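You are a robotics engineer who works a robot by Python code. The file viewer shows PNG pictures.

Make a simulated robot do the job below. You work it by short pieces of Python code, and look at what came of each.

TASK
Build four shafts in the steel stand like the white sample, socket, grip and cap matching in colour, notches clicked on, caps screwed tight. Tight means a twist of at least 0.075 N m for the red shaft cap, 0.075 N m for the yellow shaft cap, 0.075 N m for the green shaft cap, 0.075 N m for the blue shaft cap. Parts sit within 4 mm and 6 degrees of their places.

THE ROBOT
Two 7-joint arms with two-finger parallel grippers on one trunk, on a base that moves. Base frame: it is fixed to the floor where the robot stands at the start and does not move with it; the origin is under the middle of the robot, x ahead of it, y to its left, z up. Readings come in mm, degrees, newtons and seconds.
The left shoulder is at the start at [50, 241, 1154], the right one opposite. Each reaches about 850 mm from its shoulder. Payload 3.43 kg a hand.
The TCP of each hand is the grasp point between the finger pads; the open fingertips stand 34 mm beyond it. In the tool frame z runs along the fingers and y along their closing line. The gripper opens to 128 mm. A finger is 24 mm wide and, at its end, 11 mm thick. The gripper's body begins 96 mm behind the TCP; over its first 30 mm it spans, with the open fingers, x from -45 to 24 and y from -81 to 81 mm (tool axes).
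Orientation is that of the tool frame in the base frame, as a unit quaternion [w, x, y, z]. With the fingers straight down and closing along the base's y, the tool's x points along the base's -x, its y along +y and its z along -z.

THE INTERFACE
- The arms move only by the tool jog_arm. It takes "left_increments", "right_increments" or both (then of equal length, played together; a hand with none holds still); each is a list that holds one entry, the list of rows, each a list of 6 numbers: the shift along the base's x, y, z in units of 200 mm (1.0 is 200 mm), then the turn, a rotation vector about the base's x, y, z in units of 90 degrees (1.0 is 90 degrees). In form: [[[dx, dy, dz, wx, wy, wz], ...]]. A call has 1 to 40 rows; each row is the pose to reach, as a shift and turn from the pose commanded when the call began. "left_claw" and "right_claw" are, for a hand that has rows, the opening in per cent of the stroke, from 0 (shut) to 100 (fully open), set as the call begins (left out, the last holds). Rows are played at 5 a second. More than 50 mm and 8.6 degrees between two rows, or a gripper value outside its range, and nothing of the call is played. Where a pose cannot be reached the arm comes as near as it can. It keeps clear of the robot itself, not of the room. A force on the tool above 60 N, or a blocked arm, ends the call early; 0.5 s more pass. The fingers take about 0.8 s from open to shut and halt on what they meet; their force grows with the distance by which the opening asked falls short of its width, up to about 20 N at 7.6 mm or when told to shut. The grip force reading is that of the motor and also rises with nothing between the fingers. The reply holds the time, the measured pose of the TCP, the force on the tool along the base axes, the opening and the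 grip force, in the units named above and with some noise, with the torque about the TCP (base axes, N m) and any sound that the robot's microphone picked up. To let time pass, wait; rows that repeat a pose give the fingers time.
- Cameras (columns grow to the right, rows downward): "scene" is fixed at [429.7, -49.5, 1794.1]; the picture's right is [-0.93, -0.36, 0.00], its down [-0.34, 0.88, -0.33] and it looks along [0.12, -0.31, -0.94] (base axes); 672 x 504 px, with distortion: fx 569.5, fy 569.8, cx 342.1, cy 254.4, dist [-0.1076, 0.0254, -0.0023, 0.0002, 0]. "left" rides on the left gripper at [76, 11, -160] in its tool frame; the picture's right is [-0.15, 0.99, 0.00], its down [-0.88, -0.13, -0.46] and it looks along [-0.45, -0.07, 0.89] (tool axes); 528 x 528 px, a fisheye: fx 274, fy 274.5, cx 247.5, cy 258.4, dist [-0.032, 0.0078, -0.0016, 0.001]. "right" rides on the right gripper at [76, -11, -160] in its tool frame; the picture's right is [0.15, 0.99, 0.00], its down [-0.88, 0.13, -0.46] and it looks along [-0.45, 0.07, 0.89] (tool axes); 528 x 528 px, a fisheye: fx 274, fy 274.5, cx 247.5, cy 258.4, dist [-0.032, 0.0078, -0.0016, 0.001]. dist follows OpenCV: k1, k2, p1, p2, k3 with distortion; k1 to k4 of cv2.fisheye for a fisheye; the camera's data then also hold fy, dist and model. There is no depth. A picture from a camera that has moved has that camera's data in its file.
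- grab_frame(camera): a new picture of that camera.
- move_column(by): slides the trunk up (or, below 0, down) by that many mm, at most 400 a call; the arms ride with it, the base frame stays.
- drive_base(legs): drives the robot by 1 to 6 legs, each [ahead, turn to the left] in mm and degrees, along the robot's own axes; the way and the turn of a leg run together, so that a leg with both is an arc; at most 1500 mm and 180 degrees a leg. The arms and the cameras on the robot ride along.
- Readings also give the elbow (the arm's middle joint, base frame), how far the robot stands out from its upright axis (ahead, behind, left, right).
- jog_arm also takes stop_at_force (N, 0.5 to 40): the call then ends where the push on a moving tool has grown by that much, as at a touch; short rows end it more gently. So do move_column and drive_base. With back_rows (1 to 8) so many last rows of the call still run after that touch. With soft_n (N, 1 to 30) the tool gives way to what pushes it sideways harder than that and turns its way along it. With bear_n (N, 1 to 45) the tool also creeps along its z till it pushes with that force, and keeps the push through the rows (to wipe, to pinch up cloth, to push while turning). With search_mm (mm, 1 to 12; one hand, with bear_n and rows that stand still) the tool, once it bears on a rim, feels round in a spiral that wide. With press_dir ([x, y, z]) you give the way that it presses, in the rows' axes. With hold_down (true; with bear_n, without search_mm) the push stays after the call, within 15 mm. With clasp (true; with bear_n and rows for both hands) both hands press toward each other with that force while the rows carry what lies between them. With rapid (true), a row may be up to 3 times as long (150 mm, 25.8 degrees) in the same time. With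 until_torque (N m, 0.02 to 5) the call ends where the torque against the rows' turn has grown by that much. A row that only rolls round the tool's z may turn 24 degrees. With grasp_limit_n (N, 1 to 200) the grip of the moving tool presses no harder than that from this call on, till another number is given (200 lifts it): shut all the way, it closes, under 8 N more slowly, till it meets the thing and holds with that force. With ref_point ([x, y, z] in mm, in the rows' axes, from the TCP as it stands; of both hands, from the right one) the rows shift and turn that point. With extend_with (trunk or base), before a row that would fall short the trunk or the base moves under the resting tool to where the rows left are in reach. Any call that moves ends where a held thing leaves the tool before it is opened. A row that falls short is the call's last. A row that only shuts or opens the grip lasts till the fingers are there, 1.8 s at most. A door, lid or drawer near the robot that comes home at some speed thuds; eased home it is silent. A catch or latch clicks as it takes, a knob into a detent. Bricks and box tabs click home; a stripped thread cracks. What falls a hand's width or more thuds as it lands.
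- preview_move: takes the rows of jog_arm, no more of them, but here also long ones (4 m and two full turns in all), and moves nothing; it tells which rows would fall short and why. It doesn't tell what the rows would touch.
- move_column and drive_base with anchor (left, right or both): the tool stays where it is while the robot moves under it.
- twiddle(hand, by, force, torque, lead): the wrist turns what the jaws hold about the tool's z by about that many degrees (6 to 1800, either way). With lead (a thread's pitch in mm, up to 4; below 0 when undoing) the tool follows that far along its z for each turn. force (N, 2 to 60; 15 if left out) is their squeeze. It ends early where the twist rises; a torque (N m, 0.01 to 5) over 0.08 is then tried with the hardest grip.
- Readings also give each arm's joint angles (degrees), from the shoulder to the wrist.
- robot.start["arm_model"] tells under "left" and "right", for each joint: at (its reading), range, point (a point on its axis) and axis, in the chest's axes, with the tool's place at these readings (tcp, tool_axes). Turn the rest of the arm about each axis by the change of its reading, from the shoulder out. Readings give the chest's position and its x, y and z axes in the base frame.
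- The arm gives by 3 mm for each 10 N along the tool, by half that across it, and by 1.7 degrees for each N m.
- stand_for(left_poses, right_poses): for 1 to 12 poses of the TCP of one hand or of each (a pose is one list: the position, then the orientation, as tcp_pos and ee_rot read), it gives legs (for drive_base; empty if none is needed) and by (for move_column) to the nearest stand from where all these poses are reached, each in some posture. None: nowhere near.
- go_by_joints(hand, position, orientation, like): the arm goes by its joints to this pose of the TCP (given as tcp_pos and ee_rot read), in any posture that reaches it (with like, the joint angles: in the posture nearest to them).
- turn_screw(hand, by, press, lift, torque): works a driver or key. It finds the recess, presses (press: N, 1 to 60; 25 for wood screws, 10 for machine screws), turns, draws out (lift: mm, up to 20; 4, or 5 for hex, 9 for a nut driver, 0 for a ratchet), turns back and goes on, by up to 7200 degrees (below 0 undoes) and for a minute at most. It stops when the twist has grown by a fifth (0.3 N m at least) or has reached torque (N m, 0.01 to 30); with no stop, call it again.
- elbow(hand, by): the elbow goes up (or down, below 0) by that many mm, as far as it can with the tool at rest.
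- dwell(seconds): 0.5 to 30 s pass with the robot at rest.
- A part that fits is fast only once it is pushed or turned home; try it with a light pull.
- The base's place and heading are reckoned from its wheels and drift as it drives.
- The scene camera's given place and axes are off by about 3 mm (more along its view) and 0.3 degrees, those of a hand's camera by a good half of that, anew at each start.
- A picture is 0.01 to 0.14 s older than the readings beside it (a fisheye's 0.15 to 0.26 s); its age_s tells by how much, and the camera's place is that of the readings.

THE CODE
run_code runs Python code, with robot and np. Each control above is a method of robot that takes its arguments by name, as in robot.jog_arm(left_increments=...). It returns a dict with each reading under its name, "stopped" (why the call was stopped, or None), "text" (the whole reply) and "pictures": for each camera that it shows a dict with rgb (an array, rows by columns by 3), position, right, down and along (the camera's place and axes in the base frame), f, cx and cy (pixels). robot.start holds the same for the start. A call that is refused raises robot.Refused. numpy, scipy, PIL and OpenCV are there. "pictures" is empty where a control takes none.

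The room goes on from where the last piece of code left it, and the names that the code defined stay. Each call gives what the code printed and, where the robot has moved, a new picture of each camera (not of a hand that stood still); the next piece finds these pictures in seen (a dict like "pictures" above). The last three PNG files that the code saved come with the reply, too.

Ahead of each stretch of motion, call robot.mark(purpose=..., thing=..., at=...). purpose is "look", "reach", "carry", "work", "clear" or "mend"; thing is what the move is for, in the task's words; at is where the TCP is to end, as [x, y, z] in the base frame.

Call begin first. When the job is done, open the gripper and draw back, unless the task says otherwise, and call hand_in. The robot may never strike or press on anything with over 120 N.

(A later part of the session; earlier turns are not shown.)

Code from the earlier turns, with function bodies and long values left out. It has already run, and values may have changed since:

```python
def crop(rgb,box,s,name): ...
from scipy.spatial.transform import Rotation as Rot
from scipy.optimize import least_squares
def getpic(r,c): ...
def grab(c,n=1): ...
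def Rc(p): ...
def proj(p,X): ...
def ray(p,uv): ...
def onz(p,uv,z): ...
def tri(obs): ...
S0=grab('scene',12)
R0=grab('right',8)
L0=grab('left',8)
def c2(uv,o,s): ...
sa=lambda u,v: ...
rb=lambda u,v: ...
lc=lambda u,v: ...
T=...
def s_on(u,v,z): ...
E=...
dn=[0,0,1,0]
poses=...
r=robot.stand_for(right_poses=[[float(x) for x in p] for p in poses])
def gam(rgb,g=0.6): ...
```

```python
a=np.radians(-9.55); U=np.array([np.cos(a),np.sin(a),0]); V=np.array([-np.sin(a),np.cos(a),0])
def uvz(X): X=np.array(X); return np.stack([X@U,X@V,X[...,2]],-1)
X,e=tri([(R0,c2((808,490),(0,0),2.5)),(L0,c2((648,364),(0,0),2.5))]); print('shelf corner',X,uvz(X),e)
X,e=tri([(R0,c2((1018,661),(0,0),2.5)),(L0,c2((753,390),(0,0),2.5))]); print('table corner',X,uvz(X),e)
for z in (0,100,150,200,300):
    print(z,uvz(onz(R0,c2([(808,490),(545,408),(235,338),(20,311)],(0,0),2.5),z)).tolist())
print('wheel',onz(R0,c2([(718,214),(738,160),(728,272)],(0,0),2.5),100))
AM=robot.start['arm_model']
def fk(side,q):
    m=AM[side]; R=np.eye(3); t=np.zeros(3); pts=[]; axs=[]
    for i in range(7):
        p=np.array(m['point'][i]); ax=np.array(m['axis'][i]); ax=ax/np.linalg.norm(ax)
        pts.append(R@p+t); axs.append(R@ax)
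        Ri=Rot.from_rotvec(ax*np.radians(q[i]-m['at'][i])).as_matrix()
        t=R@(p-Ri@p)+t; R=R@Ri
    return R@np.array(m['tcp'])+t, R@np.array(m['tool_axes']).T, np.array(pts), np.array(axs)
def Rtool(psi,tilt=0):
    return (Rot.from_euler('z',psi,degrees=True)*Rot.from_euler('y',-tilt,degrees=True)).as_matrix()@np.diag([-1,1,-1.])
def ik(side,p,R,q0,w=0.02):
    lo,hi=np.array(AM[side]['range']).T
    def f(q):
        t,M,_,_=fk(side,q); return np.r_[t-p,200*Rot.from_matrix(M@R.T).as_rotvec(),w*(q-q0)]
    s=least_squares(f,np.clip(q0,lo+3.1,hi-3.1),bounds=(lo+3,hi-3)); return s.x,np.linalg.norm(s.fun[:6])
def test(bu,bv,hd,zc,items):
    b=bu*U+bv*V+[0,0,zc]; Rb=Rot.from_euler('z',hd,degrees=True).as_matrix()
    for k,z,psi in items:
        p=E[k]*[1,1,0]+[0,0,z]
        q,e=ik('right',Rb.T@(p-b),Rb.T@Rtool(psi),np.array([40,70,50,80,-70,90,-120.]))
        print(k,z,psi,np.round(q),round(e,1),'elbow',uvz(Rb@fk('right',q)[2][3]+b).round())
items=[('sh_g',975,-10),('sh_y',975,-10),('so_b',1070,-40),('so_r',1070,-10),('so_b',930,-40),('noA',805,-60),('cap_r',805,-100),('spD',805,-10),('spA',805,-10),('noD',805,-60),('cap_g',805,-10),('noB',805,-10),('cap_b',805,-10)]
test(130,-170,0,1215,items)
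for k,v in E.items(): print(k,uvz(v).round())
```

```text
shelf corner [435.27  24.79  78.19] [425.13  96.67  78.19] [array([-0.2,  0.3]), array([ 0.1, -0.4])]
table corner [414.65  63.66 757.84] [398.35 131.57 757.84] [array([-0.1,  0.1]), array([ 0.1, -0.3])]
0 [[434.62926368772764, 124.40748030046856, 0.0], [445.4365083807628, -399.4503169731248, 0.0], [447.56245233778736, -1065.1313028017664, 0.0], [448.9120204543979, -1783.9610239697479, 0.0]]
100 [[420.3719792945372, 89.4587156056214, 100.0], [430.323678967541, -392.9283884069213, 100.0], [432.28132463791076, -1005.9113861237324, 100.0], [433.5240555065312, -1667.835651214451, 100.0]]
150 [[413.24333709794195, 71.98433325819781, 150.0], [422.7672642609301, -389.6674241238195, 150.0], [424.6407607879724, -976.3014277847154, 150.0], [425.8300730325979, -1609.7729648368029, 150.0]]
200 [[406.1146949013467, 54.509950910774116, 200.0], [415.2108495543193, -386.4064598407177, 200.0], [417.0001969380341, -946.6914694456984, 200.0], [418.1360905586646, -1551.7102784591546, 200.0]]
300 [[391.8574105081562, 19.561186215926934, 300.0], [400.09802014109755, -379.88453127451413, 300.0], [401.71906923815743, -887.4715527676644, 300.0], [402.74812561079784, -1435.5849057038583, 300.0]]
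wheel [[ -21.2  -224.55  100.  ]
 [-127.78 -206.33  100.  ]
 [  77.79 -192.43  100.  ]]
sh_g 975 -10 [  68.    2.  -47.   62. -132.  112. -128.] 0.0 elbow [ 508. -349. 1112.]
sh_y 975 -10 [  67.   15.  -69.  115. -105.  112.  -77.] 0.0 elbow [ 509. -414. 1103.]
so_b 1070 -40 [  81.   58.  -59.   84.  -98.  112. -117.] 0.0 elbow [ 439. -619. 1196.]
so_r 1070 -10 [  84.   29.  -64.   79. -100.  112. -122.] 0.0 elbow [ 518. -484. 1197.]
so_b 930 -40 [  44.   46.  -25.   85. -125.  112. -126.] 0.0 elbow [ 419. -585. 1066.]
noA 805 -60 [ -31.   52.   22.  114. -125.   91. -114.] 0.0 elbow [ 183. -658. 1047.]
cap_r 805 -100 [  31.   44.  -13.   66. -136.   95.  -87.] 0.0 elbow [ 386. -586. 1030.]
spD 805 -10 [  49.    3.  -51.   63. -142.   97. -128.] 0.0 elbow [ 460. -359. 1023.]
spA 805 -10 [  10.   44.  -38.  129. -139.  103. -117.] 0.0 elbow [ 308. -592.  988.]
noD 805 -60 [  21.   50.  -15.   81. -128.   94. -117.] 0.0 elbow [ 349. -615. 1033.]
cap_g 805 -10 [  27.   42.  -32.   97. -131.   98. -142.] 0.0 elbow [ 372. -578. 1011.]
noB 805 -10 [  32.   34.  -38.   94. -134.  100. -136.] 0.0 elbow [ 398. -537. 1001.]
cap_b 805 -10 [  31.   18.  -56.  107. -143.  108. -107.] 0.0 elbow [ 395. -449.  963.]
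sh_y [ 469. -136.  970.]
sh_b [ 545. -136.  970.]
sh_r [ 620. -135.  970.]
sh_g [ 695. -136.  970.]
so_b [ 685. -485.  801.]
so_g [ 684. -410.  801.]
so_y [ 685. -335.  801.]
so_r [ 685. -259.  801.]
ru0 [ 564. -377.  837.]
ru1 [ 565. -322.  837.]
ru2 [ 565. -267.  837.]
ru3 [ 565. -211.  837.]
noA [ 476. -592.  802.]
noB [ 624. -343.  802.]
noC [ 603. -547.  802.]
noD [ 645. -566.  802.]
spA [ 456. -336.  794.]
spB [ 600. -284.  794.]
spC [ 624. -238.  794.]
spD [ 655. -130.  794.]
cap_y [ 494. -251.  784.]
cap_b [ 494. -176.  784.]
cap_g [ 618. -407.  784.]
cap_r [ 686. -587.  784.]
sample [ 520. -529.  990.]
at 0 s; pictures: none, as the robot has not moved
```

```python
def ik_el(side,p,R,q0,ez):
    lo,hi=np.array(AM[side]['range']).T
    def f(q):
        t,M,pts,_=fk(side,q); return np.r_[t-p,200*Rot.from_matrix(M@R.T).as_rotvec(),0.02*(pts[3][2]-ez)]
    s=least_squares(f,np.clip(q0,lo+3.1,hi-3.1),bounds=(lo+3,hi-3)); return s.x,np.linalg.norm(s.fun[:6])
def test(bu,bv,hd,zc,items,ez=20):
    b=bu*U+bv*V+[0,0,zc]; Rb=Rot.from_euler('z',hd,degrees=True).as_matrix()
    for k,z,psi in items:
        p=E[k]*[1,1,0]+[0,0,z]
        q,e=ik_el('right',Rb.T@(p-b),Rb.T@Rtool(psi),np.array([40,90,10,90,-70,90,-130.]),ez)
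        print(k,z,psi,np.round(q),round(e,1),'elbow',uvz(Rb@fk('right',q)[2][3]+b).round())
test(130,-170,0,1215,items)
print()
test(120,-150,0,1215,items,60)
```

```text
sh_g 975 -10 [  94.   10.  -99.   62.  -82.   85. -119.] 0.0 elbow [ 529. -385. 1235.]
sh_y 975 -10 [ 94.  19. -95. 115. -88.  85. -74.] 0.0 elbow [ 528. -430. 1235.]
so_b 1070 -40 [  96.   60.  -82.   84.  -89.  104. -116.] 0.0 elbow [ 430. -627. 1235.]
so_r 1070 -10 [  93.   31.  -78.   79.  -90.  104. -121.] 0.0 elbow [ 514. -496. 1235.]
so_b 930 -40 [  99.   60. -112.   85.  -84.   76. -116.] 0.0 elbow [ 429. -628. 1235.]
noA 805 -60 [  17.   96.  -57.  114. -103.   51.  -95.] 0.0 elbow [ 276. -704. 1235.]
cap_r 805 -100 [  98.   54. -144.   66.  -61.   50.  -80.] 0.0 elbow [ 450. -607. 1226.]
spD 805 -10 [  96.   -4. -144.   63.  -51.   48. -122.] 0.0 elbow [ 518. -317. 1233.]
spA 805 -10 [  99.   44. -142.  129. -117.   51.  -79.] 0.0 elbow [ 482. -564. 1235.]
noD 805 -60 [ 102.   60. -144.   81.  -74.   49. -108.] 0.0 elbow [ 425. -632. 1234.]
cap_g 805 -10 [  99.   48. -137.   97.  -88.   50. -125.] 0.0 elbow [ 470. -583. 1235.]
noB 805 -10 [  98.   38. -135.   94.  -86.   49. -118.] 0.0 elbow [ 498. -535. 1235.]
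cap_b 805 -10 [  96.   13. -131.  107.  -97.   50.  -76.] 0.0 elbow [ 529. -403. 1235.]

sh_g 975 -10 [ 103.   10. -116.   62.  -67.   76. -124.] 0.0 elbow [ 514. -367. 1275.]
sh_y 975 -10 [ 103.   22. -103.  116.  -83.   77.  -78.] 0.0 elbow [ 511. -427. 1275.]
so_b 1070 -40 [ 112.   60. -106.   79.  -80.   95. -122.] 0.0 elbow [ 412. -607. 1275.]
so_r 1070 -10 [ 103.   34.  -94.   78.  -80.   95. -126.] 0.0 elbow [ 494. -489. 1275.]
so_b 930 -40 [ 113.   55. -135.   81.  -72.   68. -123.] 0.0 elbow [ 426. -594. 1275.]
noA 805 -60 [-23. 105. -26. 110. -92.  39. -99.] 0.0 elbow [ 304. -669. 1275.]
cap_r 805 -100 [  96.   53. -144.   60.  -56.   51.  -87.] 0.0 elbow [ 444. -583. 1219.]
spD 805 -10 [  96.   -1. -144.   64.  -52.   48. -124.] 0.0 elbow [ 512. -312. 1234.]
spA 805 -10 [ 101.   47. -144.  128. -116.   50.  -84.] 0.0 elbow [ 460. -561. 1241.]
noD 805 -60 [ 101.   60. -144.   76.  -70.   49. -114.] 0.0 elbow [ 417. -610. 1231.]
cap_g 805 -10 [ 103.   47. -144.   94.  -82.   45. -130.] 0.0 elbow [ 462. -558. 1249.]
noB 805 -10 [ 102.   36. -144.   92.  -78.   44. -123.] 0.0 elbow [ 490. -507. 1255.]
cap_b 805 -10 [ 104.    9. -142.  108.  -90.   39.  -77.] 0.0 elbow [ 514. -364. 1275.]
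at 0 s; pictures: none, as the robot has not moved
```

```python
robot.mark(purpose='reach',thing='green shaft',at=[663,-249,975])
r=robot.move_column(by=60); print(r['text'])
r=robot.drive_base(legs=[[0,-61.3],[214,0],[0,61.7]]); print(r['text'])
last=r
```

```text
clock: 1.3
left_tcp_pos: [440.0, -22.6, 1073.8]
left_ee_rot: [0.0, -0.001, 1.0, 0.0]
left_wrist_force: [0.4, 0.0, 0.4]
left_ft_torque: [0.0, 0.0, -0.02]
left_gripper_width: 128.0
left_grasp_force: 0.0
left_joint angles: [98.0, 7.5, -82.7, 83.8, 97.1, -99.1, 77.5]
left_elbow: [356.4, 261.3, 1260.2]
right_tcp_pos: [275.3, -344.8, 1162.0]
right_ee_rot: [0.0, 0.001, 1.0, 0.0]
right_wrist_force: [0.4, 0.0, 0.0]
right_ft_torque: [-0.01, 0.03, -0.01]
right_gripper_width: 128.2
right_grasp_force: 0.1
right_joint angles: [-1.2, 103.9, 35.7, 127.0, -56.9, 107.1, -133.2]
right_elbow: [68.7, -539.2, 1301.5]
trunk travel left (down, up): [-385.0, 16.0]
robot x, y, heading: [-1.7, -0.1, -0.4]
stands out: [486.0, 280.0, 320.0, 609.0]
chest position: [0.6, -0.4, 1214.9]
chest axes: [[1.0, 0.0, -0.0002], [0.0, 1.0, 0.0001], [0.0002, -0.0001, 1.0]]
clock: 8.4
left_tcp_pos: [533.6, -215.1, 1074.1]
left_ee_rot: [0.0, 0.006, 1.0, 0.0]
left_wrist_force: [-0.1, -0.5, 0.3]
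left_ft_torque: [0.0, 0.0, 0.0]
left_gripper_width: 128.0
left_grasp_force: 0.1
left_joint angles: [98.0, 7.4, -82.6, 83.8, 97.1, -99.1, 77.7]
left_elbow: [454.5, 70.9, 1259.2]
right_tcp_pos: [363.6, -533.9, 1163.4]
right_ee_rot: [0.0, 0.008, 1.0, 0.0]
right_wrist_force: [0.1, -0.4, 0.2]
right_ft_torque: [-0.02, -0.01, 0.0]
right_gripper_width: 128.2
right_grasp_force: 0.1
right_joint angles: [-1.3, 104.1, 35.7, 126.9, -56.7, 107.0, -133.2]
right_elbow: [155.2, -724.0, 1299.4]
trunk travel left (down, up): [-386.0, 15.0]
robot x, y, heading: [95.5, -184.0, -0.9]
stands out: [485.0, 280.0, 319.0, 609.0]
chest position: [94.4, -185.7, 1216.3]
chest axes: [[0.9999, -0.0145, 0.0001], [0.0145, 0.9999, 0.0002], [-0.0001, -0.0002, 1.0]]
at 8 s; pictures: scene, right, left
```

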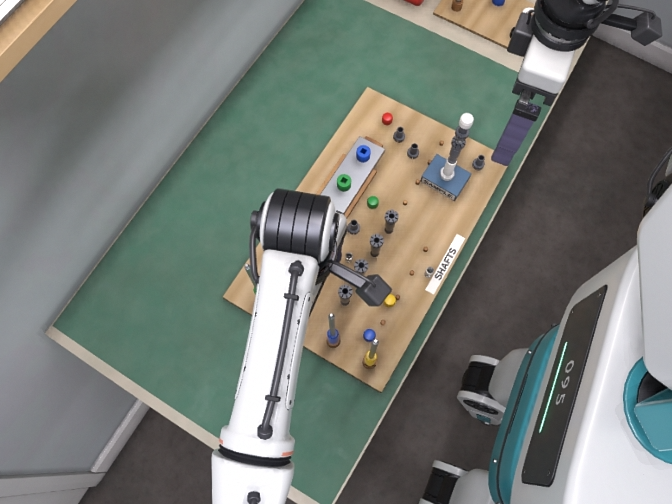

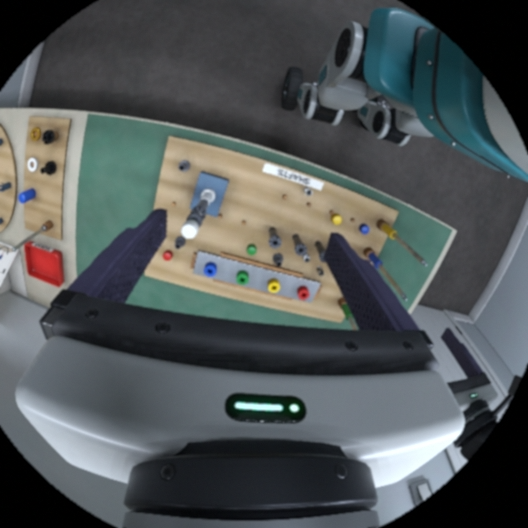

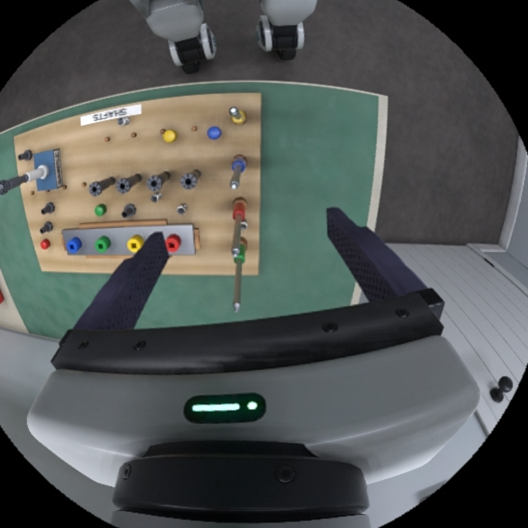

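```python
S1=grab('scene',8); R1=grab('right',12); L1=grab('left',12)
crop(L1['rgb'],(0,85,280,320),5,'a.png'); crop(R1['rgb'],(145,125,440,335),5,'b.png'); crop(S1['rgb'],(470,0,672,180),5,'c.png')
for i in range(4):
    r=robot.grab_frame(camera='right'); p=r['pictures']['right']; print(p['position'],p['along'],p['age_s'],list(r.keys()))
```

```text
[ 288.2 -542.7 1322.1] [ 0.45  0.06 -0.89] 0.185 ['stopped', 'text', 'taken', 'pictures']
[ 288.2 -542.7 1322.1] [ 0.45  0.06 -0.89] 0.185 ['stopped', 'text', 'taken', 'pictures']
[ 288.2 -542.7 1322.1] [ 0.45  0.06 -0.89] 0.185 ['stopped', 'text', 'taken', 'pictures']
[ 288.2 -542.7 1322.1] [ 0.45  0.06 -0.89] 0.185 ['stopped', 'text', 'taken', 'pictures']
at 8 s; pictures: a.png, b.png, c.png
```

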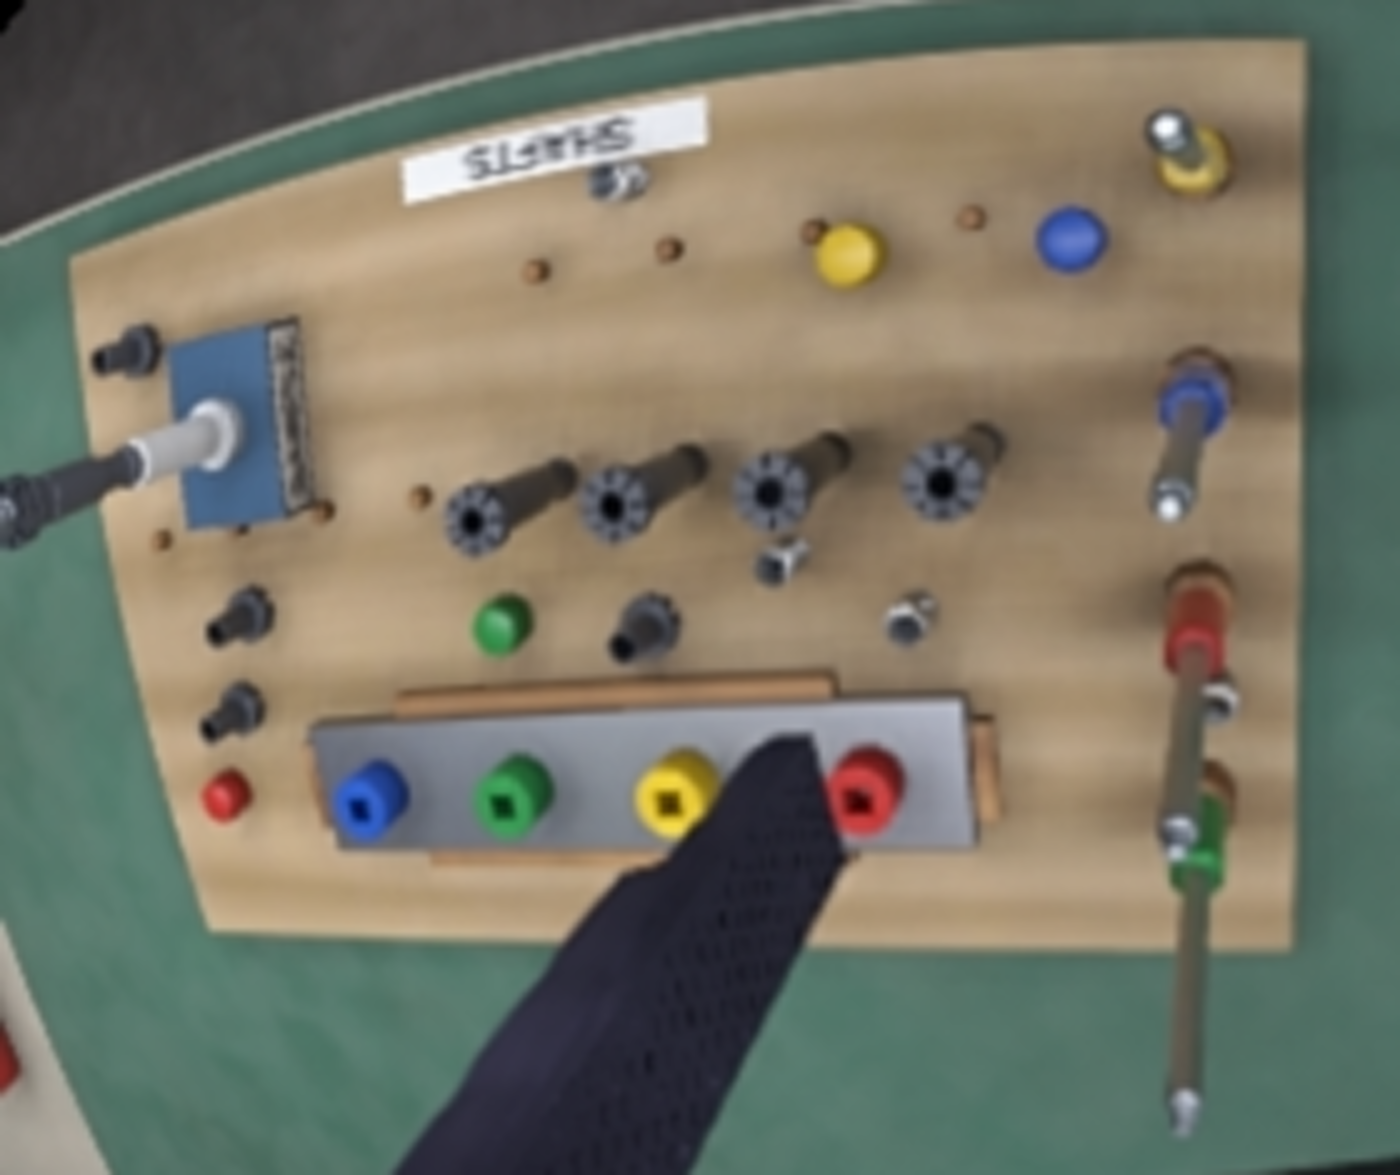

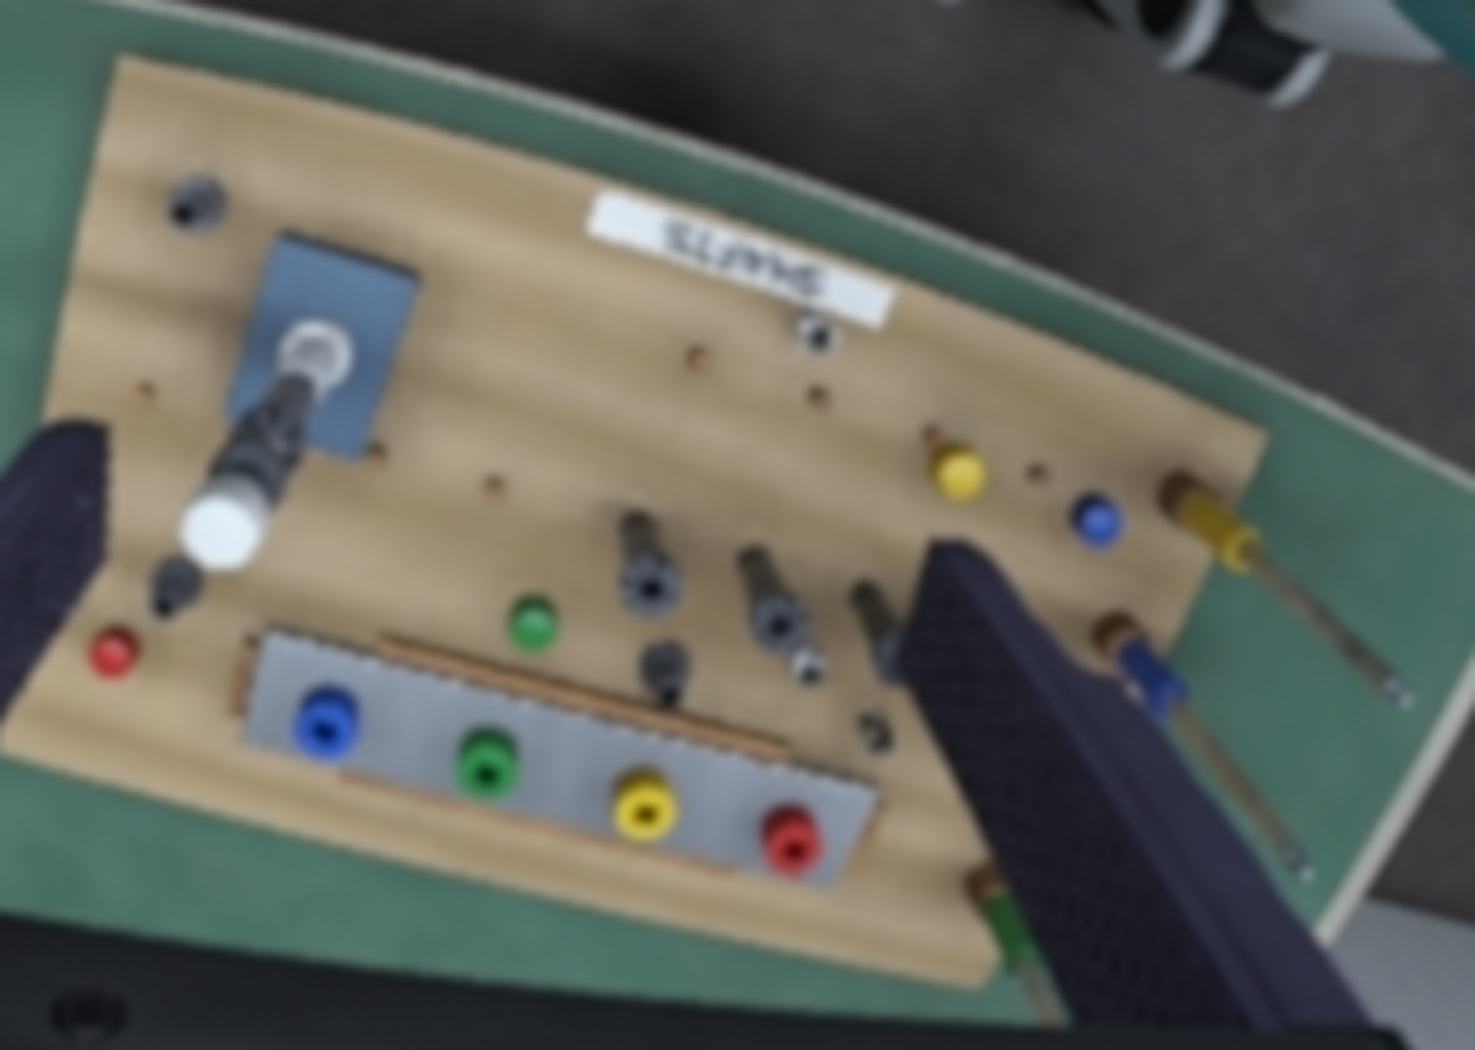

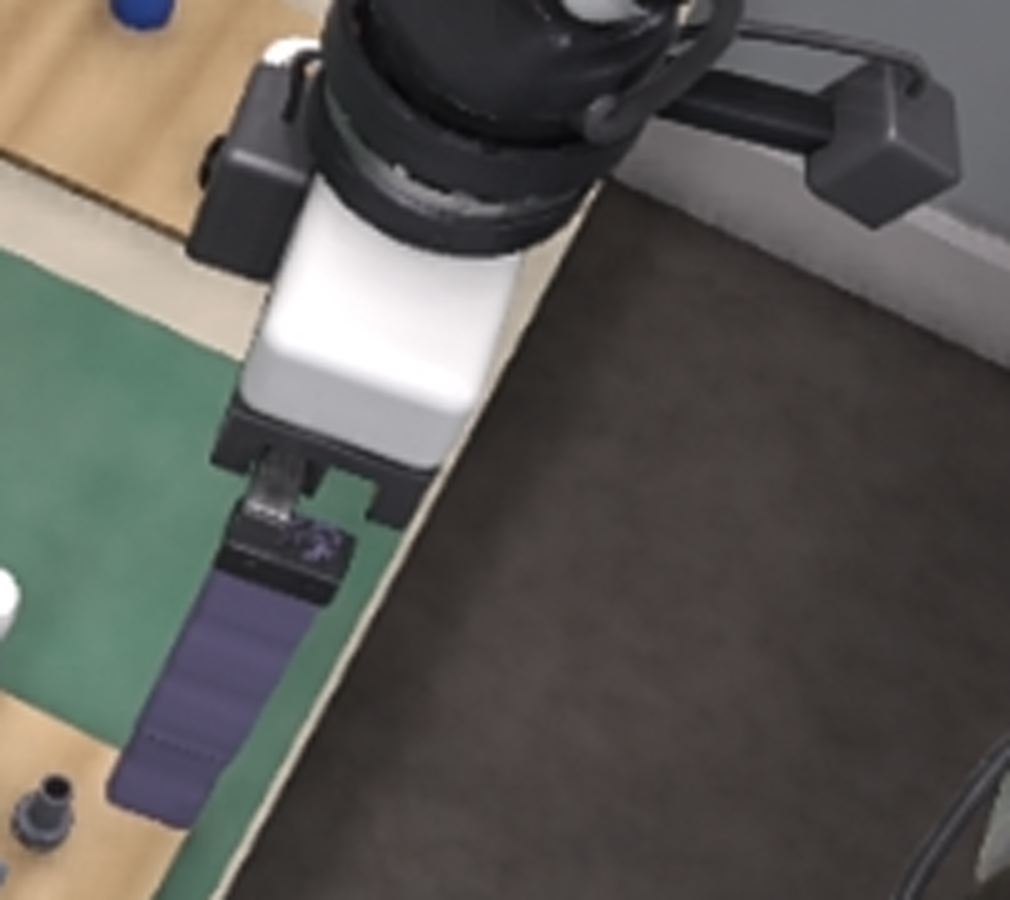

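```python
views={'S':S0,'R0':R0,'L0':L0,'R1':R1,'L1':L1}
crops={'S':((215,80),4),'R0':((40,160),4),'L0':((0,160),5),'R1':((145,125),5),'L1':((0,85),5)}
OB={
'c_nl':{'S':(667,1248),'R0':(1131,347),'L0':(747,62),'L1':(1305,40),'R1':(1269,434)},
'c_nr':{'S':(1185,317),'R0':(148,70),'L1':(70,259),'R1':(121,55)},
'c_fr':{'S':(611,28),'L0':(25,768),'L1':(209,931)},
'c_fl':{'S':(33,866),'L1':(1293,948),'R1':(983,990)},
'cap_y':{'S':(699,879),'R0':(811,397),'L0':(371,302),'L1':(846,256),'R1':(960,476)},
'cap_b':{'S':(617,1019),'R0':(952,436),'L1':(1070,239),'R1':(1099,524)},
'cap_g':{'S':(632,485),'R0':(474,511),'L0':(180,584),'L1':(498,628),'R1':(533,625)},
'cap_r':{'S':(689,150),'L0':(12,676),'L1':(221,798),'R1':(112,656)},
'ru0':{'S':(707,543),'R0':(519,499),'L0':(118,540),'L1':(472,522),'R1':(650,587)},
'ru1':{'S':(647,639),'R0':(628,531),'L0':(206,544),'L1':(611,506),'R1':(779,624)},
'ru2':{'S':(585,740),'R0':(738,562),'L0':(310,549),'L1':(769,493)},
'ru3':{'S':(521,844),'R0':(845,589),'L0':(428,555),'L1':(941,483)},
'sh_y':{'S':(643,1045),'R0':(1128,662),'L0':(306,487),'L1':(1166,127),'R1':(1407,700)},
'sh_b':{'S':(465,941),'L0':(403,772),'L1':(1169,507),'R1':(1306,873)},
'sh_r':{'S':(294,843),'L1':(1177,850)},
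'sh_g':{'S':(128,745),'L1':(1183,1124)},
'sample':{'S':(1008,156),'R0':(76,511),'R1':(218,535)},
'noA':{'S':(1066,311),'R0':(178,202),'L1':(100,360),'R1':(183,213)},
'noB':{'S':(556,570),'R0':(577,567),'L0':(262,623),'L1':(623,649),'R1':(669,694)},
'noC':{'S':(799,264),'L1':(216,634)},
'noD':{'S':(742,198),'L1':(210,730),'R1':(165,605)},
'spA':{'S':(860,760),'R0':(663,287),'L0':(180,232),'L1':(603,184),'R1':(819,336)},
'spB':{'S':(535,702),'L1':(773,568),'R1':(808,668)},
'spC':{'S':(440,758),'L1':(906,627),'R1':(879,738)},
'spD':{'S':(258,920),'L1':(1217,705)},
'so_b':{'S':(594,285),'L0':(102,712),'L1':(360,809),'R1':(324,729)},
'so_g':{'S':(517,402),'L0':(202,730),'L1':(503,805),'R1':(486,772)},
'so_y':{'S':(435,524),'L0':(320,748),'L1':(669,802),'R1':(645,812)},
'so_r':{'S':(351,652),'L1':(859,801),'R1':(794,848)},
'pg0':{'S':(671,968),'R0':(892,392),'L0':(467,261),'L1':(971,217),'R1':(1037,473)},
'pg2':{'S':(787,770),'R0':(683,331),'L0':(246,277),'L1':(667,249),'R1':(818,397)},
'pg3':{'S':(842,676),'R0':(577,301),'L0':(156,285),'L1':(535,271),'R1':(698,359)},
'pg4':{'S':(760,490),'L0':(109,464),'L1':(419,496),'R1':(494,486)},
'pg7':{'S':(905,252),'R0':(188,327),'L1':(162,541),'R1':(145,391)},
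'lb0':{'S':(1001,630),'R0':(486,167),'L0':(52,166),'L1':(402,160),'R1':(599,190)},
'lb1':{'S':(873,858),'R0':(743,240),'L0':(256,130),'L1':(707,95),'R1':(897,289)},
'lb2':{'S':(840,841),'R0':(733,274),'L0':(263,177),'L1':(708,142),'R1':(881,330)},
'lb3':{'S':(970,615),'L0':(58,210),'L1':(404,204),'R1':(586,234)},
}
def moved(p,d,pre=None):
    q=dict(p); R=Rc(p); pos=np.array(p['position'],float)
    if pre is not None:
        Rz=Rot.from_euler('z',pre[2],degrees=True).as_matrix(); c=np.array([500,-400,0.])
        pos=Rz@(pos-c)+c+[pre[0],pre[1],0]; R=R@Rz.T
    R=R@Rot.from_rotvec(np.radians(d[3:])).as_matrix().T
    q['position']=pos+d[:3]; q['right'],q['down'],q['along']=R; return q
names=list(OB); vn=list(views)
obs={k:{v:c2(uv,*crops[v]) for v,uv in o.items()} for k,o in OB.items()}
X0=np.array([tri([(views[v],uv) for v,uv in obs[k].items()])[0] for k in names])
def unpack(x):
    pre=x[:3]; D=x[3:3+6*len(vn)].reshape(-1,6); X=x[3+6*len(vn):].reshape(-1,3)
    return pre,D,X,{v:moved(views[v],D[i],pre if v in('S','R0','L0') else None) for i,v in enumerate(vn)}
def res(x):
    pre,D,X,vs=unpack(x); out=[]
    for v in vn:
        idx=[i for i,k in enumerate(names) if v in obs[k]]
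        out.append(((proj(vs[v],X[idx])-[obs[names[i]][v] for i in idx])/0.3).ravel())
    sg=np.array([[4,4,4,.3,.3,.3]]+[[1.8,1.8,1.8,.2,.2,.2]]*4)
    return np.concatenate(out+[(D/sg).ravel()])
s=least_squares(res,np.r_[np.zeros(3+6*len(vn)),X0.ravel()],loss='soft_l1')
pre,D,X,VS=unpack(s.x); print(pre); print(D); print('rms',np.sqrt(np.mean(s.fun**2))*.3)
M={k:X[i] for i,k in enumerate(names)}
for k in names: print(k,M[k],uvz(M[k]).round(1))
```

```text
[ 0.71 -0.57  0.42]
[[-0.55 -1.45 -8.83 -0.03  0.1   0.15]
 [ 0.2  -0.46  1.95  0.11  0.07 -0.08]
 [-0.09  0.78  0.71  0.12  0.05 -0.01]
 [-0.26 -0.7   0.15 -0.08 -0.11 -0.  ]
 [ 0.26  0.7  -2.19 -0.15 -0.18 -0.  ]]
rms 0.21610872238542814
c_nl [ 399.37 -171.22  768.73] [ 422.2 -102.6  768.7]
c_nr [ 314.89 -700.54  770.38] [ 426.8 -638.6  770.4]
c_fr [ 646.39 -752.41  772.34] [ 762.3 -634.7  772.3]
c_fl [ 731.   -224.76  772.8 ] [ 758.2 -100.4  772.8]
cap_y [ 444.01 -330.09  785.17] [ 492.6 -251.9  785.2]
cap_b [ 455.36 -256.51  784.25] [ 491.6 -177.4  784.2]
cap_g [ 541.27 -502.35  783.39] [ 617.1 -405.6  783.4]
cap_r [ 579.77 -689.96  783.27] [ 686.2 -584.2  783.3]
ru0 [ 493.7  -463.9   836.47] [ 563.8 -375.6  836.5]
ru1 [ 502.2  -409.86  837.04] [ 563.2 -320.9  837. ]
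ru2 [ 510.93 -355.4   837.45] [ 562.8 -265.7  837.5]
ru3 [ 519.49 -301.57  837.41] [ 562.3 -211.2  837.4]
sh_y [ 438.1  -212.26  972.43] [ 467.2 -136.6  972.4]
sh_b [ 511.74 -224.28  971.35] [ 541.9 -136.3  971.4]
sh_r [ 584.9  -235.48  972.  ] [ 615.9 -135.2  972. ]
sh_g [ 658.71 -247.62  970.45] [ 690.7 -134.9  970.4]
sample [ 427.18 -604.38  990.83] [ 521.5 -525.1  990.8]
noA [ 374.31 -661.16  802.41] [ 478.8 -589.9  802.4]
noB [ 557.2  -440.8   799.73] [ 622.6 -342.2  799.7]
noC [ 505.04 -637.48  800.15] [ 603.8 -544.9  800.2]
noD [ 543.55 -661.8   800.6 ] [ 645.8 -562.4  800.6]
spA [ 394.32 -407.43  793.1 ] [ 456.5 -336.4  793.1]
spB [ 543.08 -379.35  790.09] [ 598.5 -284.   790.1]
spC [ 573.5  -337.24  790.25] [ 621.5 -237.4  790.2]
spD [ 620.25 -236.31  790.91] [ 650.9 -130.1  790.9]
so_b [ 593.9  -588.28  801.96] [ 683.3 -481.6  802. ]
so_g [ 605.8  -514.7   802.07] [ 682.8 -407.1  802.1]
so_y [ 617.98 -440.78  801.94] [ 682.5 -332.1  801.9]
so_r [ 629.82 -366.91  801.9 ] [ 682.  -257.3  801.9]
pg0 [ 440.7  -289.35  774.26] [ 482.6 -212.2  774.3]
pg2 [ 423.41 -397.2   774.57] [ 483.4 -321.4  774.6]
pg3 [ 414.92 -450.9   774.71] [ 484.  -375.8  774.7]
pg4 [ 482.82 -527.06  774.76] [ 563.6 -439.7  774.8]
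pg7 [ 458.76 -679.95  774.19] [ 565.2 -594.4  774.2]
lb0 [ 351.8  -501.67  770.93] [ 430.2 -436.4  770.9]
lb1 [ 372.28 -372.54  771.84] [ 428.9 -305.6  771.8]
lb2 [ 389.8  -375.25  772.12] [ 446.7 -305.4  772.1]
lb3 [ 369.63 -503.73  772.18] [ 448.1 -435.4  772.2]
at 8 s; pictures: none, as the robot has not moved
```

```python
from scipy.spatial.transform import Slerp
BA=-9.2
a=np.radians(BA); U=np.array([np.cos(a),np.sin(a),0]); V=np.array([-np.sin(a),np.cos(a),0]); Z=np.array([0,0,1.])
def W(u,v,z): return u*U+v*V+z*Z
def q2R(q): return Rot.from_quat([q[1],q[2],q[3],q[0]]).as_matrix()
def meas(r,side): return np.array(r[side+'_tcp_pos'],float),q2R(r[side+'_ee_rot'])
CMD={s:meas(last,s) for s in('left','right')}
def ang(A,B): return np.degrees(np.linalg.norm(Rot.from_matrix(A@B.T).as_rotvec()))
def dense(start,wps,blend=30):
    P=[np.array(start[0],float)]+[np.array(w[0],float) for w in wps]; Rs=[start[1]]+[w[1] for w in wps]
    n=len(P); pts=[P[0]]; key=[0.]
    def seg(a,b,ka,kb,m=60):
        for t in np.linspace(0,1,m+1)[1:]: pts.append(a+(b-a)*t); key.append(ka+(kb-ka)*t)
    cur=P[0]; ck=0.
    for i in range(1,n):
        if i==n-1: seg(cur,P[i],ck,i); break
        l0=np.linalg.norm(P[i]-P[i-1])+1e-9; l1=np.linalg.norm(P[i+1]-P[i])+1e-9
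        bl=wps[i-1][2] if len(wps[i-1])>2 else blend
        f0=min(bl/l0,.5 if i>1 else .9); f1=min(bl/l1,.5 if i<n-2 else .9)
        A=P[i]+(P[i-1]-P[i])*f0; B=P[i]+(P[i+1]-P[i])*f1
        seg(cur,A,ck,i-f0)
        for t in np.linspace(0,1,41)[1:]:
            pts.append((1-t)**2*A+2*t*(1-t)*P[i]+t*t*B); key.append((1-t)**2*(i-f0)+2*t*(1-t)*i+t*t*(i+f1))
        cur=B; ck=i+f1
    sl=Slerp(np.arange(n),Rot.from_matrix(np.array(Rs)))
    return np.array(pts),np.clip(np.array(key),0,n-1),sl
def plan(side,wps,v=38,w=7.5,n=None,blend=30,start=None,ramp=2.0):
    pts,key,sl=dense(start or CMD[side],wps,blend); rr=sl(key)
    dp=np.linalg.norm(np.diff(pts,axis=0),axis=1); da=np.degrees((rr[1:]*rr[:-1].inv()).magnitude())
    c=np.r_[0,np.cumsum(np.maximum(dp/v,da/w)+1e-9)]
    if n is None: n=max(1,int(np.ceil(c[-1]+min(ramp,c[-1]*1.0))))
    rp=min(ramp,n/2); t=np.linspace(0,n,n*20+1); sp=np.minimum(1,np.minimum(t,n-t)/rp); s=np.r_[0,np.cumsum((sp[1:]+sp[:-1])/2)]; s=s/s[-1]*c[-1]
    si=s[20::20]
    P=np.stack([np.interp(si,c,pts[:,j]) for j in range(3)],1); R=sl(np.interp(si,c,key)).as_matrix()
    return list(zip(P,R))
def torows(side,poses):
    p0,R0_=CMD[side]
    rv=np.array([Rot.from_matrix(R@R0_.T).as_rotvec() for p,R in poses])
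    for i in range(1,len(rv)):
        if np.linalg.norm(rv[i]-rv[i-1])>3: rv[i]=rv[i]*(1-2*np.pi/np.linalg.norm(rv[i]))
    return [[[float(x) for x in np.r_[(p-p0)/200,w/(np.pi/2)]] for (p,R),w in zip(poses,rv)]]
def boxpts(x0,x1,y0,y1,z0,z1,st=5):
    g=np.stack(np.meshgrid(*[np.linspace(a,b,max(2,int(abs(b-a)/st)+2)) for a,b in((x0,x1),(y0,y1),(z0,z1))],indexing='ij'),-1)
    m=np.zeros(g.shape[:3],bool); m[[0,-1]]=1; m[:,[0,-1]]=1; m[:,:,[0,-1]]=1; return g[m]
def cylpts(r,z0,z1,st=6):
    t=np.linspace(0,2*np.pi,int(2*np.pi*r/st)+4); return np.array([[r*np.cos(a),r*np.sin(a),z] for a in t for z in np.linspace(z0,z1,int(abs(z1-z0)/st)+2)])
def handpts(wd,side='right'):
    f=[]
    for z in np.linspace(34,-96,34):
        t=(34-z)/130; hw=12+4*t; th=11+17*t
        for sg in(1,-1): f.append(boxpts(-hw,hw,sg*wd/2,sg*(wd/2+th),z,z+.01,4))
    cy=-11 if side=='right' else 11
    return {'finger':np.vstack(f),'body':np.vstack([boxpts(-25,25,-75,75,-160,-96),boxpts(-45,-24,-28,28,-170,-105),cylpts(44,-200,-158),cylpts(56,-290,-200)]),
            'cam':np.vstack([boxpts(64,102,cy-17,cy+17,-192,-152),boxpts(40,80,cy-9,cy+9,-185,-165)])}
OBS={}
for c in 'ybrg': OBS['sh_'+c]=[(M['sh_'+c][:2],4.5,972),(M['sh_'+c][:2],11,835),(M['sh_'+c][:2],14,790)]; OBS['so_'+c]=[(M['so_'+c][:2],15,802)]; OBS['cap_'+c]=[(M['cap_'+c][:2],12,785)]
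for i in range(4): OBS['ru%d'%i]=[(M['ru%d'%i][:2],13.5,838)]
for c in 'ABCD': OBS['no'+c]=[(M['no'+c][:2],7.5,802),(M['no'+c][:2],13,782)]; OBS['sp'+c]=[(M['sp'+c][:2],7.5,793)]
for k in ('pg0','pg2','pg3','pg4','pg7'): OBS[k]=[(M[k][:2],4,777)]
OBS['pg1']=[((M['pg0'][:2]+M['pg2'][:2])/2,4,777)]
OBS['sample']=[(M['sample'][:2],14,992),(M['sample'][:2],45,790)]
def clear(poses,wd,side='right',skip=(),extra=None,top=4):
    H=handpts(wd,side)
    if extra is not None: H['held']=extra
    out={}
    for i,(p,R) in enumerate(poses):
        for hn,h in H.items():
            X=h@R.T+p
            for k,cs in OBS.items():
                if k in skip and hn in('finger','held'): continue
                for c,r,zt in cs:
                    dr=np.hypot(X[:,0]-c[0],X[:,1]-c[1])-r; dz=X[:,2]-zt
                    d=np.where((dr>0)&(dz>0),np.hypot(dr,dz),np.maximum(dr,dz)).min()
                    if d<out.get((k,hn),(1e9,))[0]: out[(k,hn)]=(round(float(d),1),i)
    return sorted(out.items(),key=lambda kv:kv[1][0])[:top]
def fine(side,poses):
    out=[]; prev=CMD[side]
    for p,R in poses:
        sl=Slerp([0,1],Rot.from_matrix([prev[1],R]))
        for t in (.33,.67,1): out.append((prev[0]+(p-prev[0])*t,sl(t).as_matrix()))
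        prev=(p,R)
    return out
Rl=Rtool(BA+90+18,-63); camL=W(490,75,1000); pl=camL-Rl@np.array([76,11,-160.])
print(uvz(pl),uvz(pl+34*Rl[:,2]))
lp=plan('left',[(W(535,-10,1040),Rtool(50,-25),60),(pl,Rl)])
hov=np.r_[M['sh_g'][:2],1025]
rp=plan('right',[(hov+[-40,-40,40],Rtool(BA),50),(hov,Rtool(BA))],n=len(lp))
print(len(lp),clear(fine('left',lp),128,'left'),clear(fine('right',rp),60))
r=robot.preview_move(left_increments=torows('left',lp),right_increments=torows('right',rp)); print(r['text'])
from scipy.spatial import cKDTree
def handgap(lp,rp,wl,wr):
    hl=np.vstack(list(handpts(wl,'left').values())); hr=np.vstack(list(handpts(wr).values()))
    return [round(cKDTree(hl@a[1].T+a[0]).query(hr@b[1].T+b[0])[0].min()) for a,b in zip(lp,rp)]
print(handgap(lp,rp,128,60))
```

```text
[533.85 -24.37 859.65] [543.21 -53.18 844.21]
18 [(('sh_y', 'finger'), (51.4, 53)), (('sh_r', 'finger'), (55.1, 15)), (('sh_b', 'finger'), (62.2, 15)), (('sh_g', 'finger'), (104.5, 16))] [(('sh_g', 'finger'), (31.1, 50)), (('sh_r', 'finger'), (56.8, 46)), (('sh_b', 'finger'), (108.2, 39)), (('sample', 'finger'), (133.7, 9))]
right hand would fall short: row 12, 13, 14, 15, 16, 17, 18 (row 12: joint 1, 2 at its end (1 is at the shoulder); short by 11.0 mm and 0.0 degrees; another posture of the arm reaches the last pose; with extend_with the robot looks for a place from which the rows are in reach)
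[207, 205, 204, 203, 203, 203, 197, 190, 184, 183, 174, 165, 160, 157, 157, 159, 161, 162]
at 8 s; pictures: scene
```

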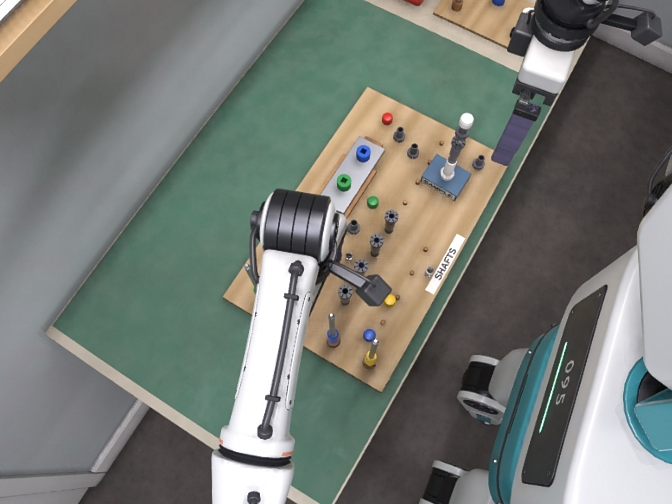

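```python
def chest(r): return np.array(r['chest position']),np.array(r['chest axes']).T
cp,cR=chest(last)
def ikw(side,p,R,q0,ez=None):
    return ik_el(side,cR.T@(p-cp),cR.T@R,np.array(q0,float),ez) if ez is not None else ik(side,cR.T@(p-cp),cR.T@R,np.array(q0,float))
def fkw(side,q):
    t,Mx,pts,ax=fk(side,q); return cR@t+cp,cR@Mx,pts@cR.T+cp
qn=np.array(last['right_joint angles']); print(fkw('right',qn)[0],last['right_tcp_pos'])
for tgt in (np.r_[M['sh_g'][:2],1060],W(660,-200,1075)):
  for ez in(20,45):
    qt,e=ikw('right',tgt,Rtool(BA),[94,10,-99,62,-82,85,-119],ez); print(tgt,qt.round(),e)
    path=[fkw('right',qn+(qt-qn)*t) for t in np.linspace(0,1,13)]
    for t,Mx,pts in path[1::2]: print('  ',uvz(t).round(),round(np.degrees(np.arccos(-Mx[2,2]))),uvz(pts[3]).round())
    print(clear([(a,b) for a,b,c in path],128))
```

```text
[ 363.93 -533.44 1164.6 ] [363.6, -533.9, 1163.4]
[ 658.71 -247.62 1060.  ] [  93.    8.  -78.   58.  -94.  102. -122.] 6.899368903897592e-13
   [ 470. -482. 1156.] 10 [ 265. -702. 1260.]
   [ 525. -484. 1119.] 26 [ 289. -697. 1176.]
   [ 582. -434. 1074.] 37 [ 348. -659. 1118.]
   [ 628. -341. 1043.] 39 [ 421. -594. 1103.]
   [ 653. -238. 1033.] 31 [ 485. -512. 1133.]
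   [ 674. -162. 1042.] 13 [ 517. -422. 1198.]
[(('sample', 'finger'), (38.3, 4)), (('sh_g', 'finger'), (51.9, 10)), (('sh_r', 'finger'), (62.9, 10)), (('sample', 'body'), (112.7, 6))]
[ 658.71 -247.62 1060.  ] [  98.    9.  -89.   58.  -84.   96. -122.] 3.7636522460865033e-13
   [ 468. -479. 1155.] 10 [ 265. -702. 1260.]
   [ 522. -473. 1118.] 28 [ 290. -696. 1177.]
   [ 577. -415. 1076.] 40 [ 351. -658. 1122.]
   [ 618. -317. 1049.] 42 [ 427. -593. 1112.]
   [ 640. -217. 1037.] 33 [ 489. -512. 1149.]
   [ 667. -154. 1042.] 13 [ 517. -424. 1220.]
[(('sample', 'finger'), (43.3, 4)), (('sh_g', 'finger'), (64.3, 10)), (('sh_r', 'finger'), (65.0, 10)), (('sh_b', 'finger'), (106.9, 9))]
[ 619.53 -302.95 1075.  ] [  93.   22.  -77.   77.  -91.  104. -116.] 3.834601584033436e-13
   [ 464. -480. 1156.] 8 [ 264. -701. 1266.]
   [ 506. -481. 1124.] 21 [ 283. -700. 1193.]
   [ 552. -442. 1089.] 30 [ 333. -674. 1141.]
   [ 593. -370. 1065.] 32 [ 399. -625. 1123.]
   [ 621. -287. 1057.] 26 [ 463. -561. 1144.]
   [ 645. -221. 1064.] 11 [ 505. -489. 1200.]
[(('sample', 'finger'), (42.1, 5)), (('sh_g', 'finger'), (70.3, 12)), (('sh_r', 'finger'), (71.0, 11)), (('sh_b', 'finger'), (110.3, 11))]
[ 619.53 -302.95 1075.  ] [  98.   22.  -86.   77.  -84.   99. -117.] 2.3627778208785067e-13
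   [ 463. -478. 1155.] 8 [ 264. -701. 1266.]
   [ 504. -473. 1124.] 23 [ 283. -700. 1195.]
   [ 550. -428. 1091.] 32 [ 335. -674. 1144.]
   [ 588. -352. 1070.] 35 [ 403. -625. 1131.]
   [ 614. -271. 1061.] 27 [ 466. -562. 1160.]
   [ 641. -214. 1064.] 11 [ 504. -492. 1222.]
[(('sample', 'finger'), (49.5, 4)), (('sh_g', 'finger'), (70.3, 12)), (('sh_r', 'finger'), (70.7, 11)), (('sh_b', 'finger'), (105.1, 10))]
at 8 s; pictures: none, as the robot has not moved
```

```python
def R2q(R): x,y,z,w=Rot.from_matrix(R).as_quat(); return [float(w),float(x),float(y),float(z)]
def brief(r,side='right'):
    p,R=meas(r,side); c=CMD[side]
    print('t',r['clock'],'stopped',r['stopped'],'| pos',p,'-cmd',p-c[0],'rot err',np.degrees(Rot.from_matrix(R@c[1].T).as_rotvec()),'| F',r[side+'_wrist_force'],'T',r[side+'_ft_torque'],'w',r[side+'_gripper_width'],'g',r[side+'_grasp_force'])
    print('   q',r[side+'_joint angles'],'elbow',r[side+'_elbow'],'chest',r['chest position'])
    known=('clock','left_','right_','trunk','robot x','stands','chest')
    for l in r['text'].split('\n'):
        if not l.startswith(known): print('   >',l)
def run(side,poses,wd=None,show=True,**kw):
    global last
    args={side+'_increments':torows(side,poses)}
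    if wd is not None: args[side+'_claw']=float(np.clip(wd/128*100,0,100))
    r=robot.jog_arm(**args,**kw); last=r
    CMD[side]=(np.array(poses[-1][0]),poses[-1][1])
    if show: brief(r,side)
    if r['stopped'] or 'bear_n' in kw: CMD[side]=meas(r,side)
    return r
robot.mark(purpose='clear',thing='left hand, off the shafts',at=[float(x) for x in pl])
lp=plan('left',[(W(535,-10,1040),Rtool(50,-25),60),(pl,Rl)])
r=run('left',lp)
tgt=W(655,-185,1085); qt,e=ikw('right',tgt,Rtool(BA),[94,10,-99,62,-82,85,-119],48); print(qt)
robot.mark(purpose='reach',thing='green shaft',at=[float(x) for x in np.r_[M['sh_g'][:2],912]])
r=robot.go_by_joints(hand='right',position=[float(x) for x in tgt],orientation=R2q(Rtool(BA)),like=[float(x) for x in qt]); last=r
CMD['right']=(tgt,Rtool(BA)); brief(r)
```

```text
t 12.4 stopped None | pos [ 522.7 -109.1  859.6] -cmd [-0.39  0.31 -0.05] rot err [ 0.09 -0.06  0.09] | F [0.1, 0.3, -0.1] T [0.0, 0.01, -0.01] w 128.0 g 0.1
   q [39.1, 53.7, -70.3, 99.4, 124.0, -33.5, 99.8] elbow [281.2, 295.4, 1063.6] chest [94.5, -185.5, 1216.7]
   > left joints allow a turn about the tool's z of: [280.0, -100.0]
[  98.88   19.97  -84.3    75.38  -84.03  100.51 -115.24]
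t 16.4 stopped None | pos [ 617.6 -288.2 1085.2] -cmd [ 0.6  -0.86  0.2 ] rot err [ 0.11 -0.01  0.25] | F [-0.5, 0.4, -0.2] T [-0.03, -0.02, -0.02] w 128.2 g 0.0
   q [98.3, 20.0, -83.0, 75.2, -84.8, 101.4, -115.7] elbow [435.4, -516.7, 1261.3] chest [94.6, -185.5, 1216.2]
at 16 s; pictures: scene, right, left
```

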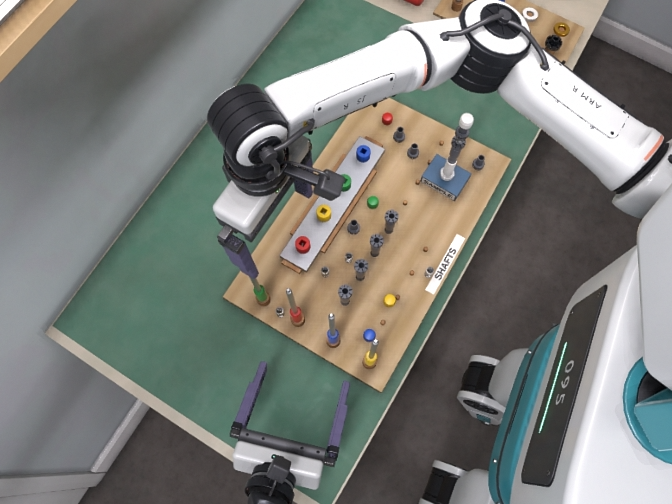

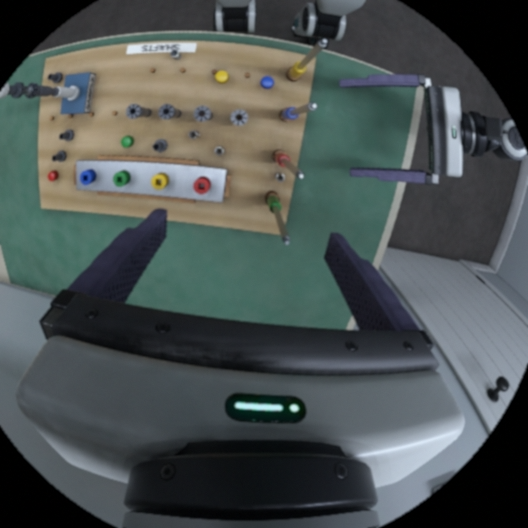

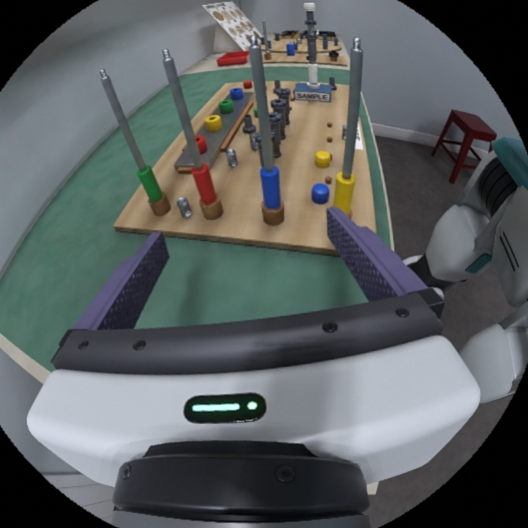

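```python
R2=grab('right',12); L2=grab('left',16)
crop(L2['rgb'],(90,25,380,235),5,'a.png'); crop(L2['rgb'],(280,0,345,110),11,'b.png'); crop(R2['rgb'],(0,30,340,255),4,'c.png')
```

```text
at 16 s; pictures: a.png, b.png, c.png
```

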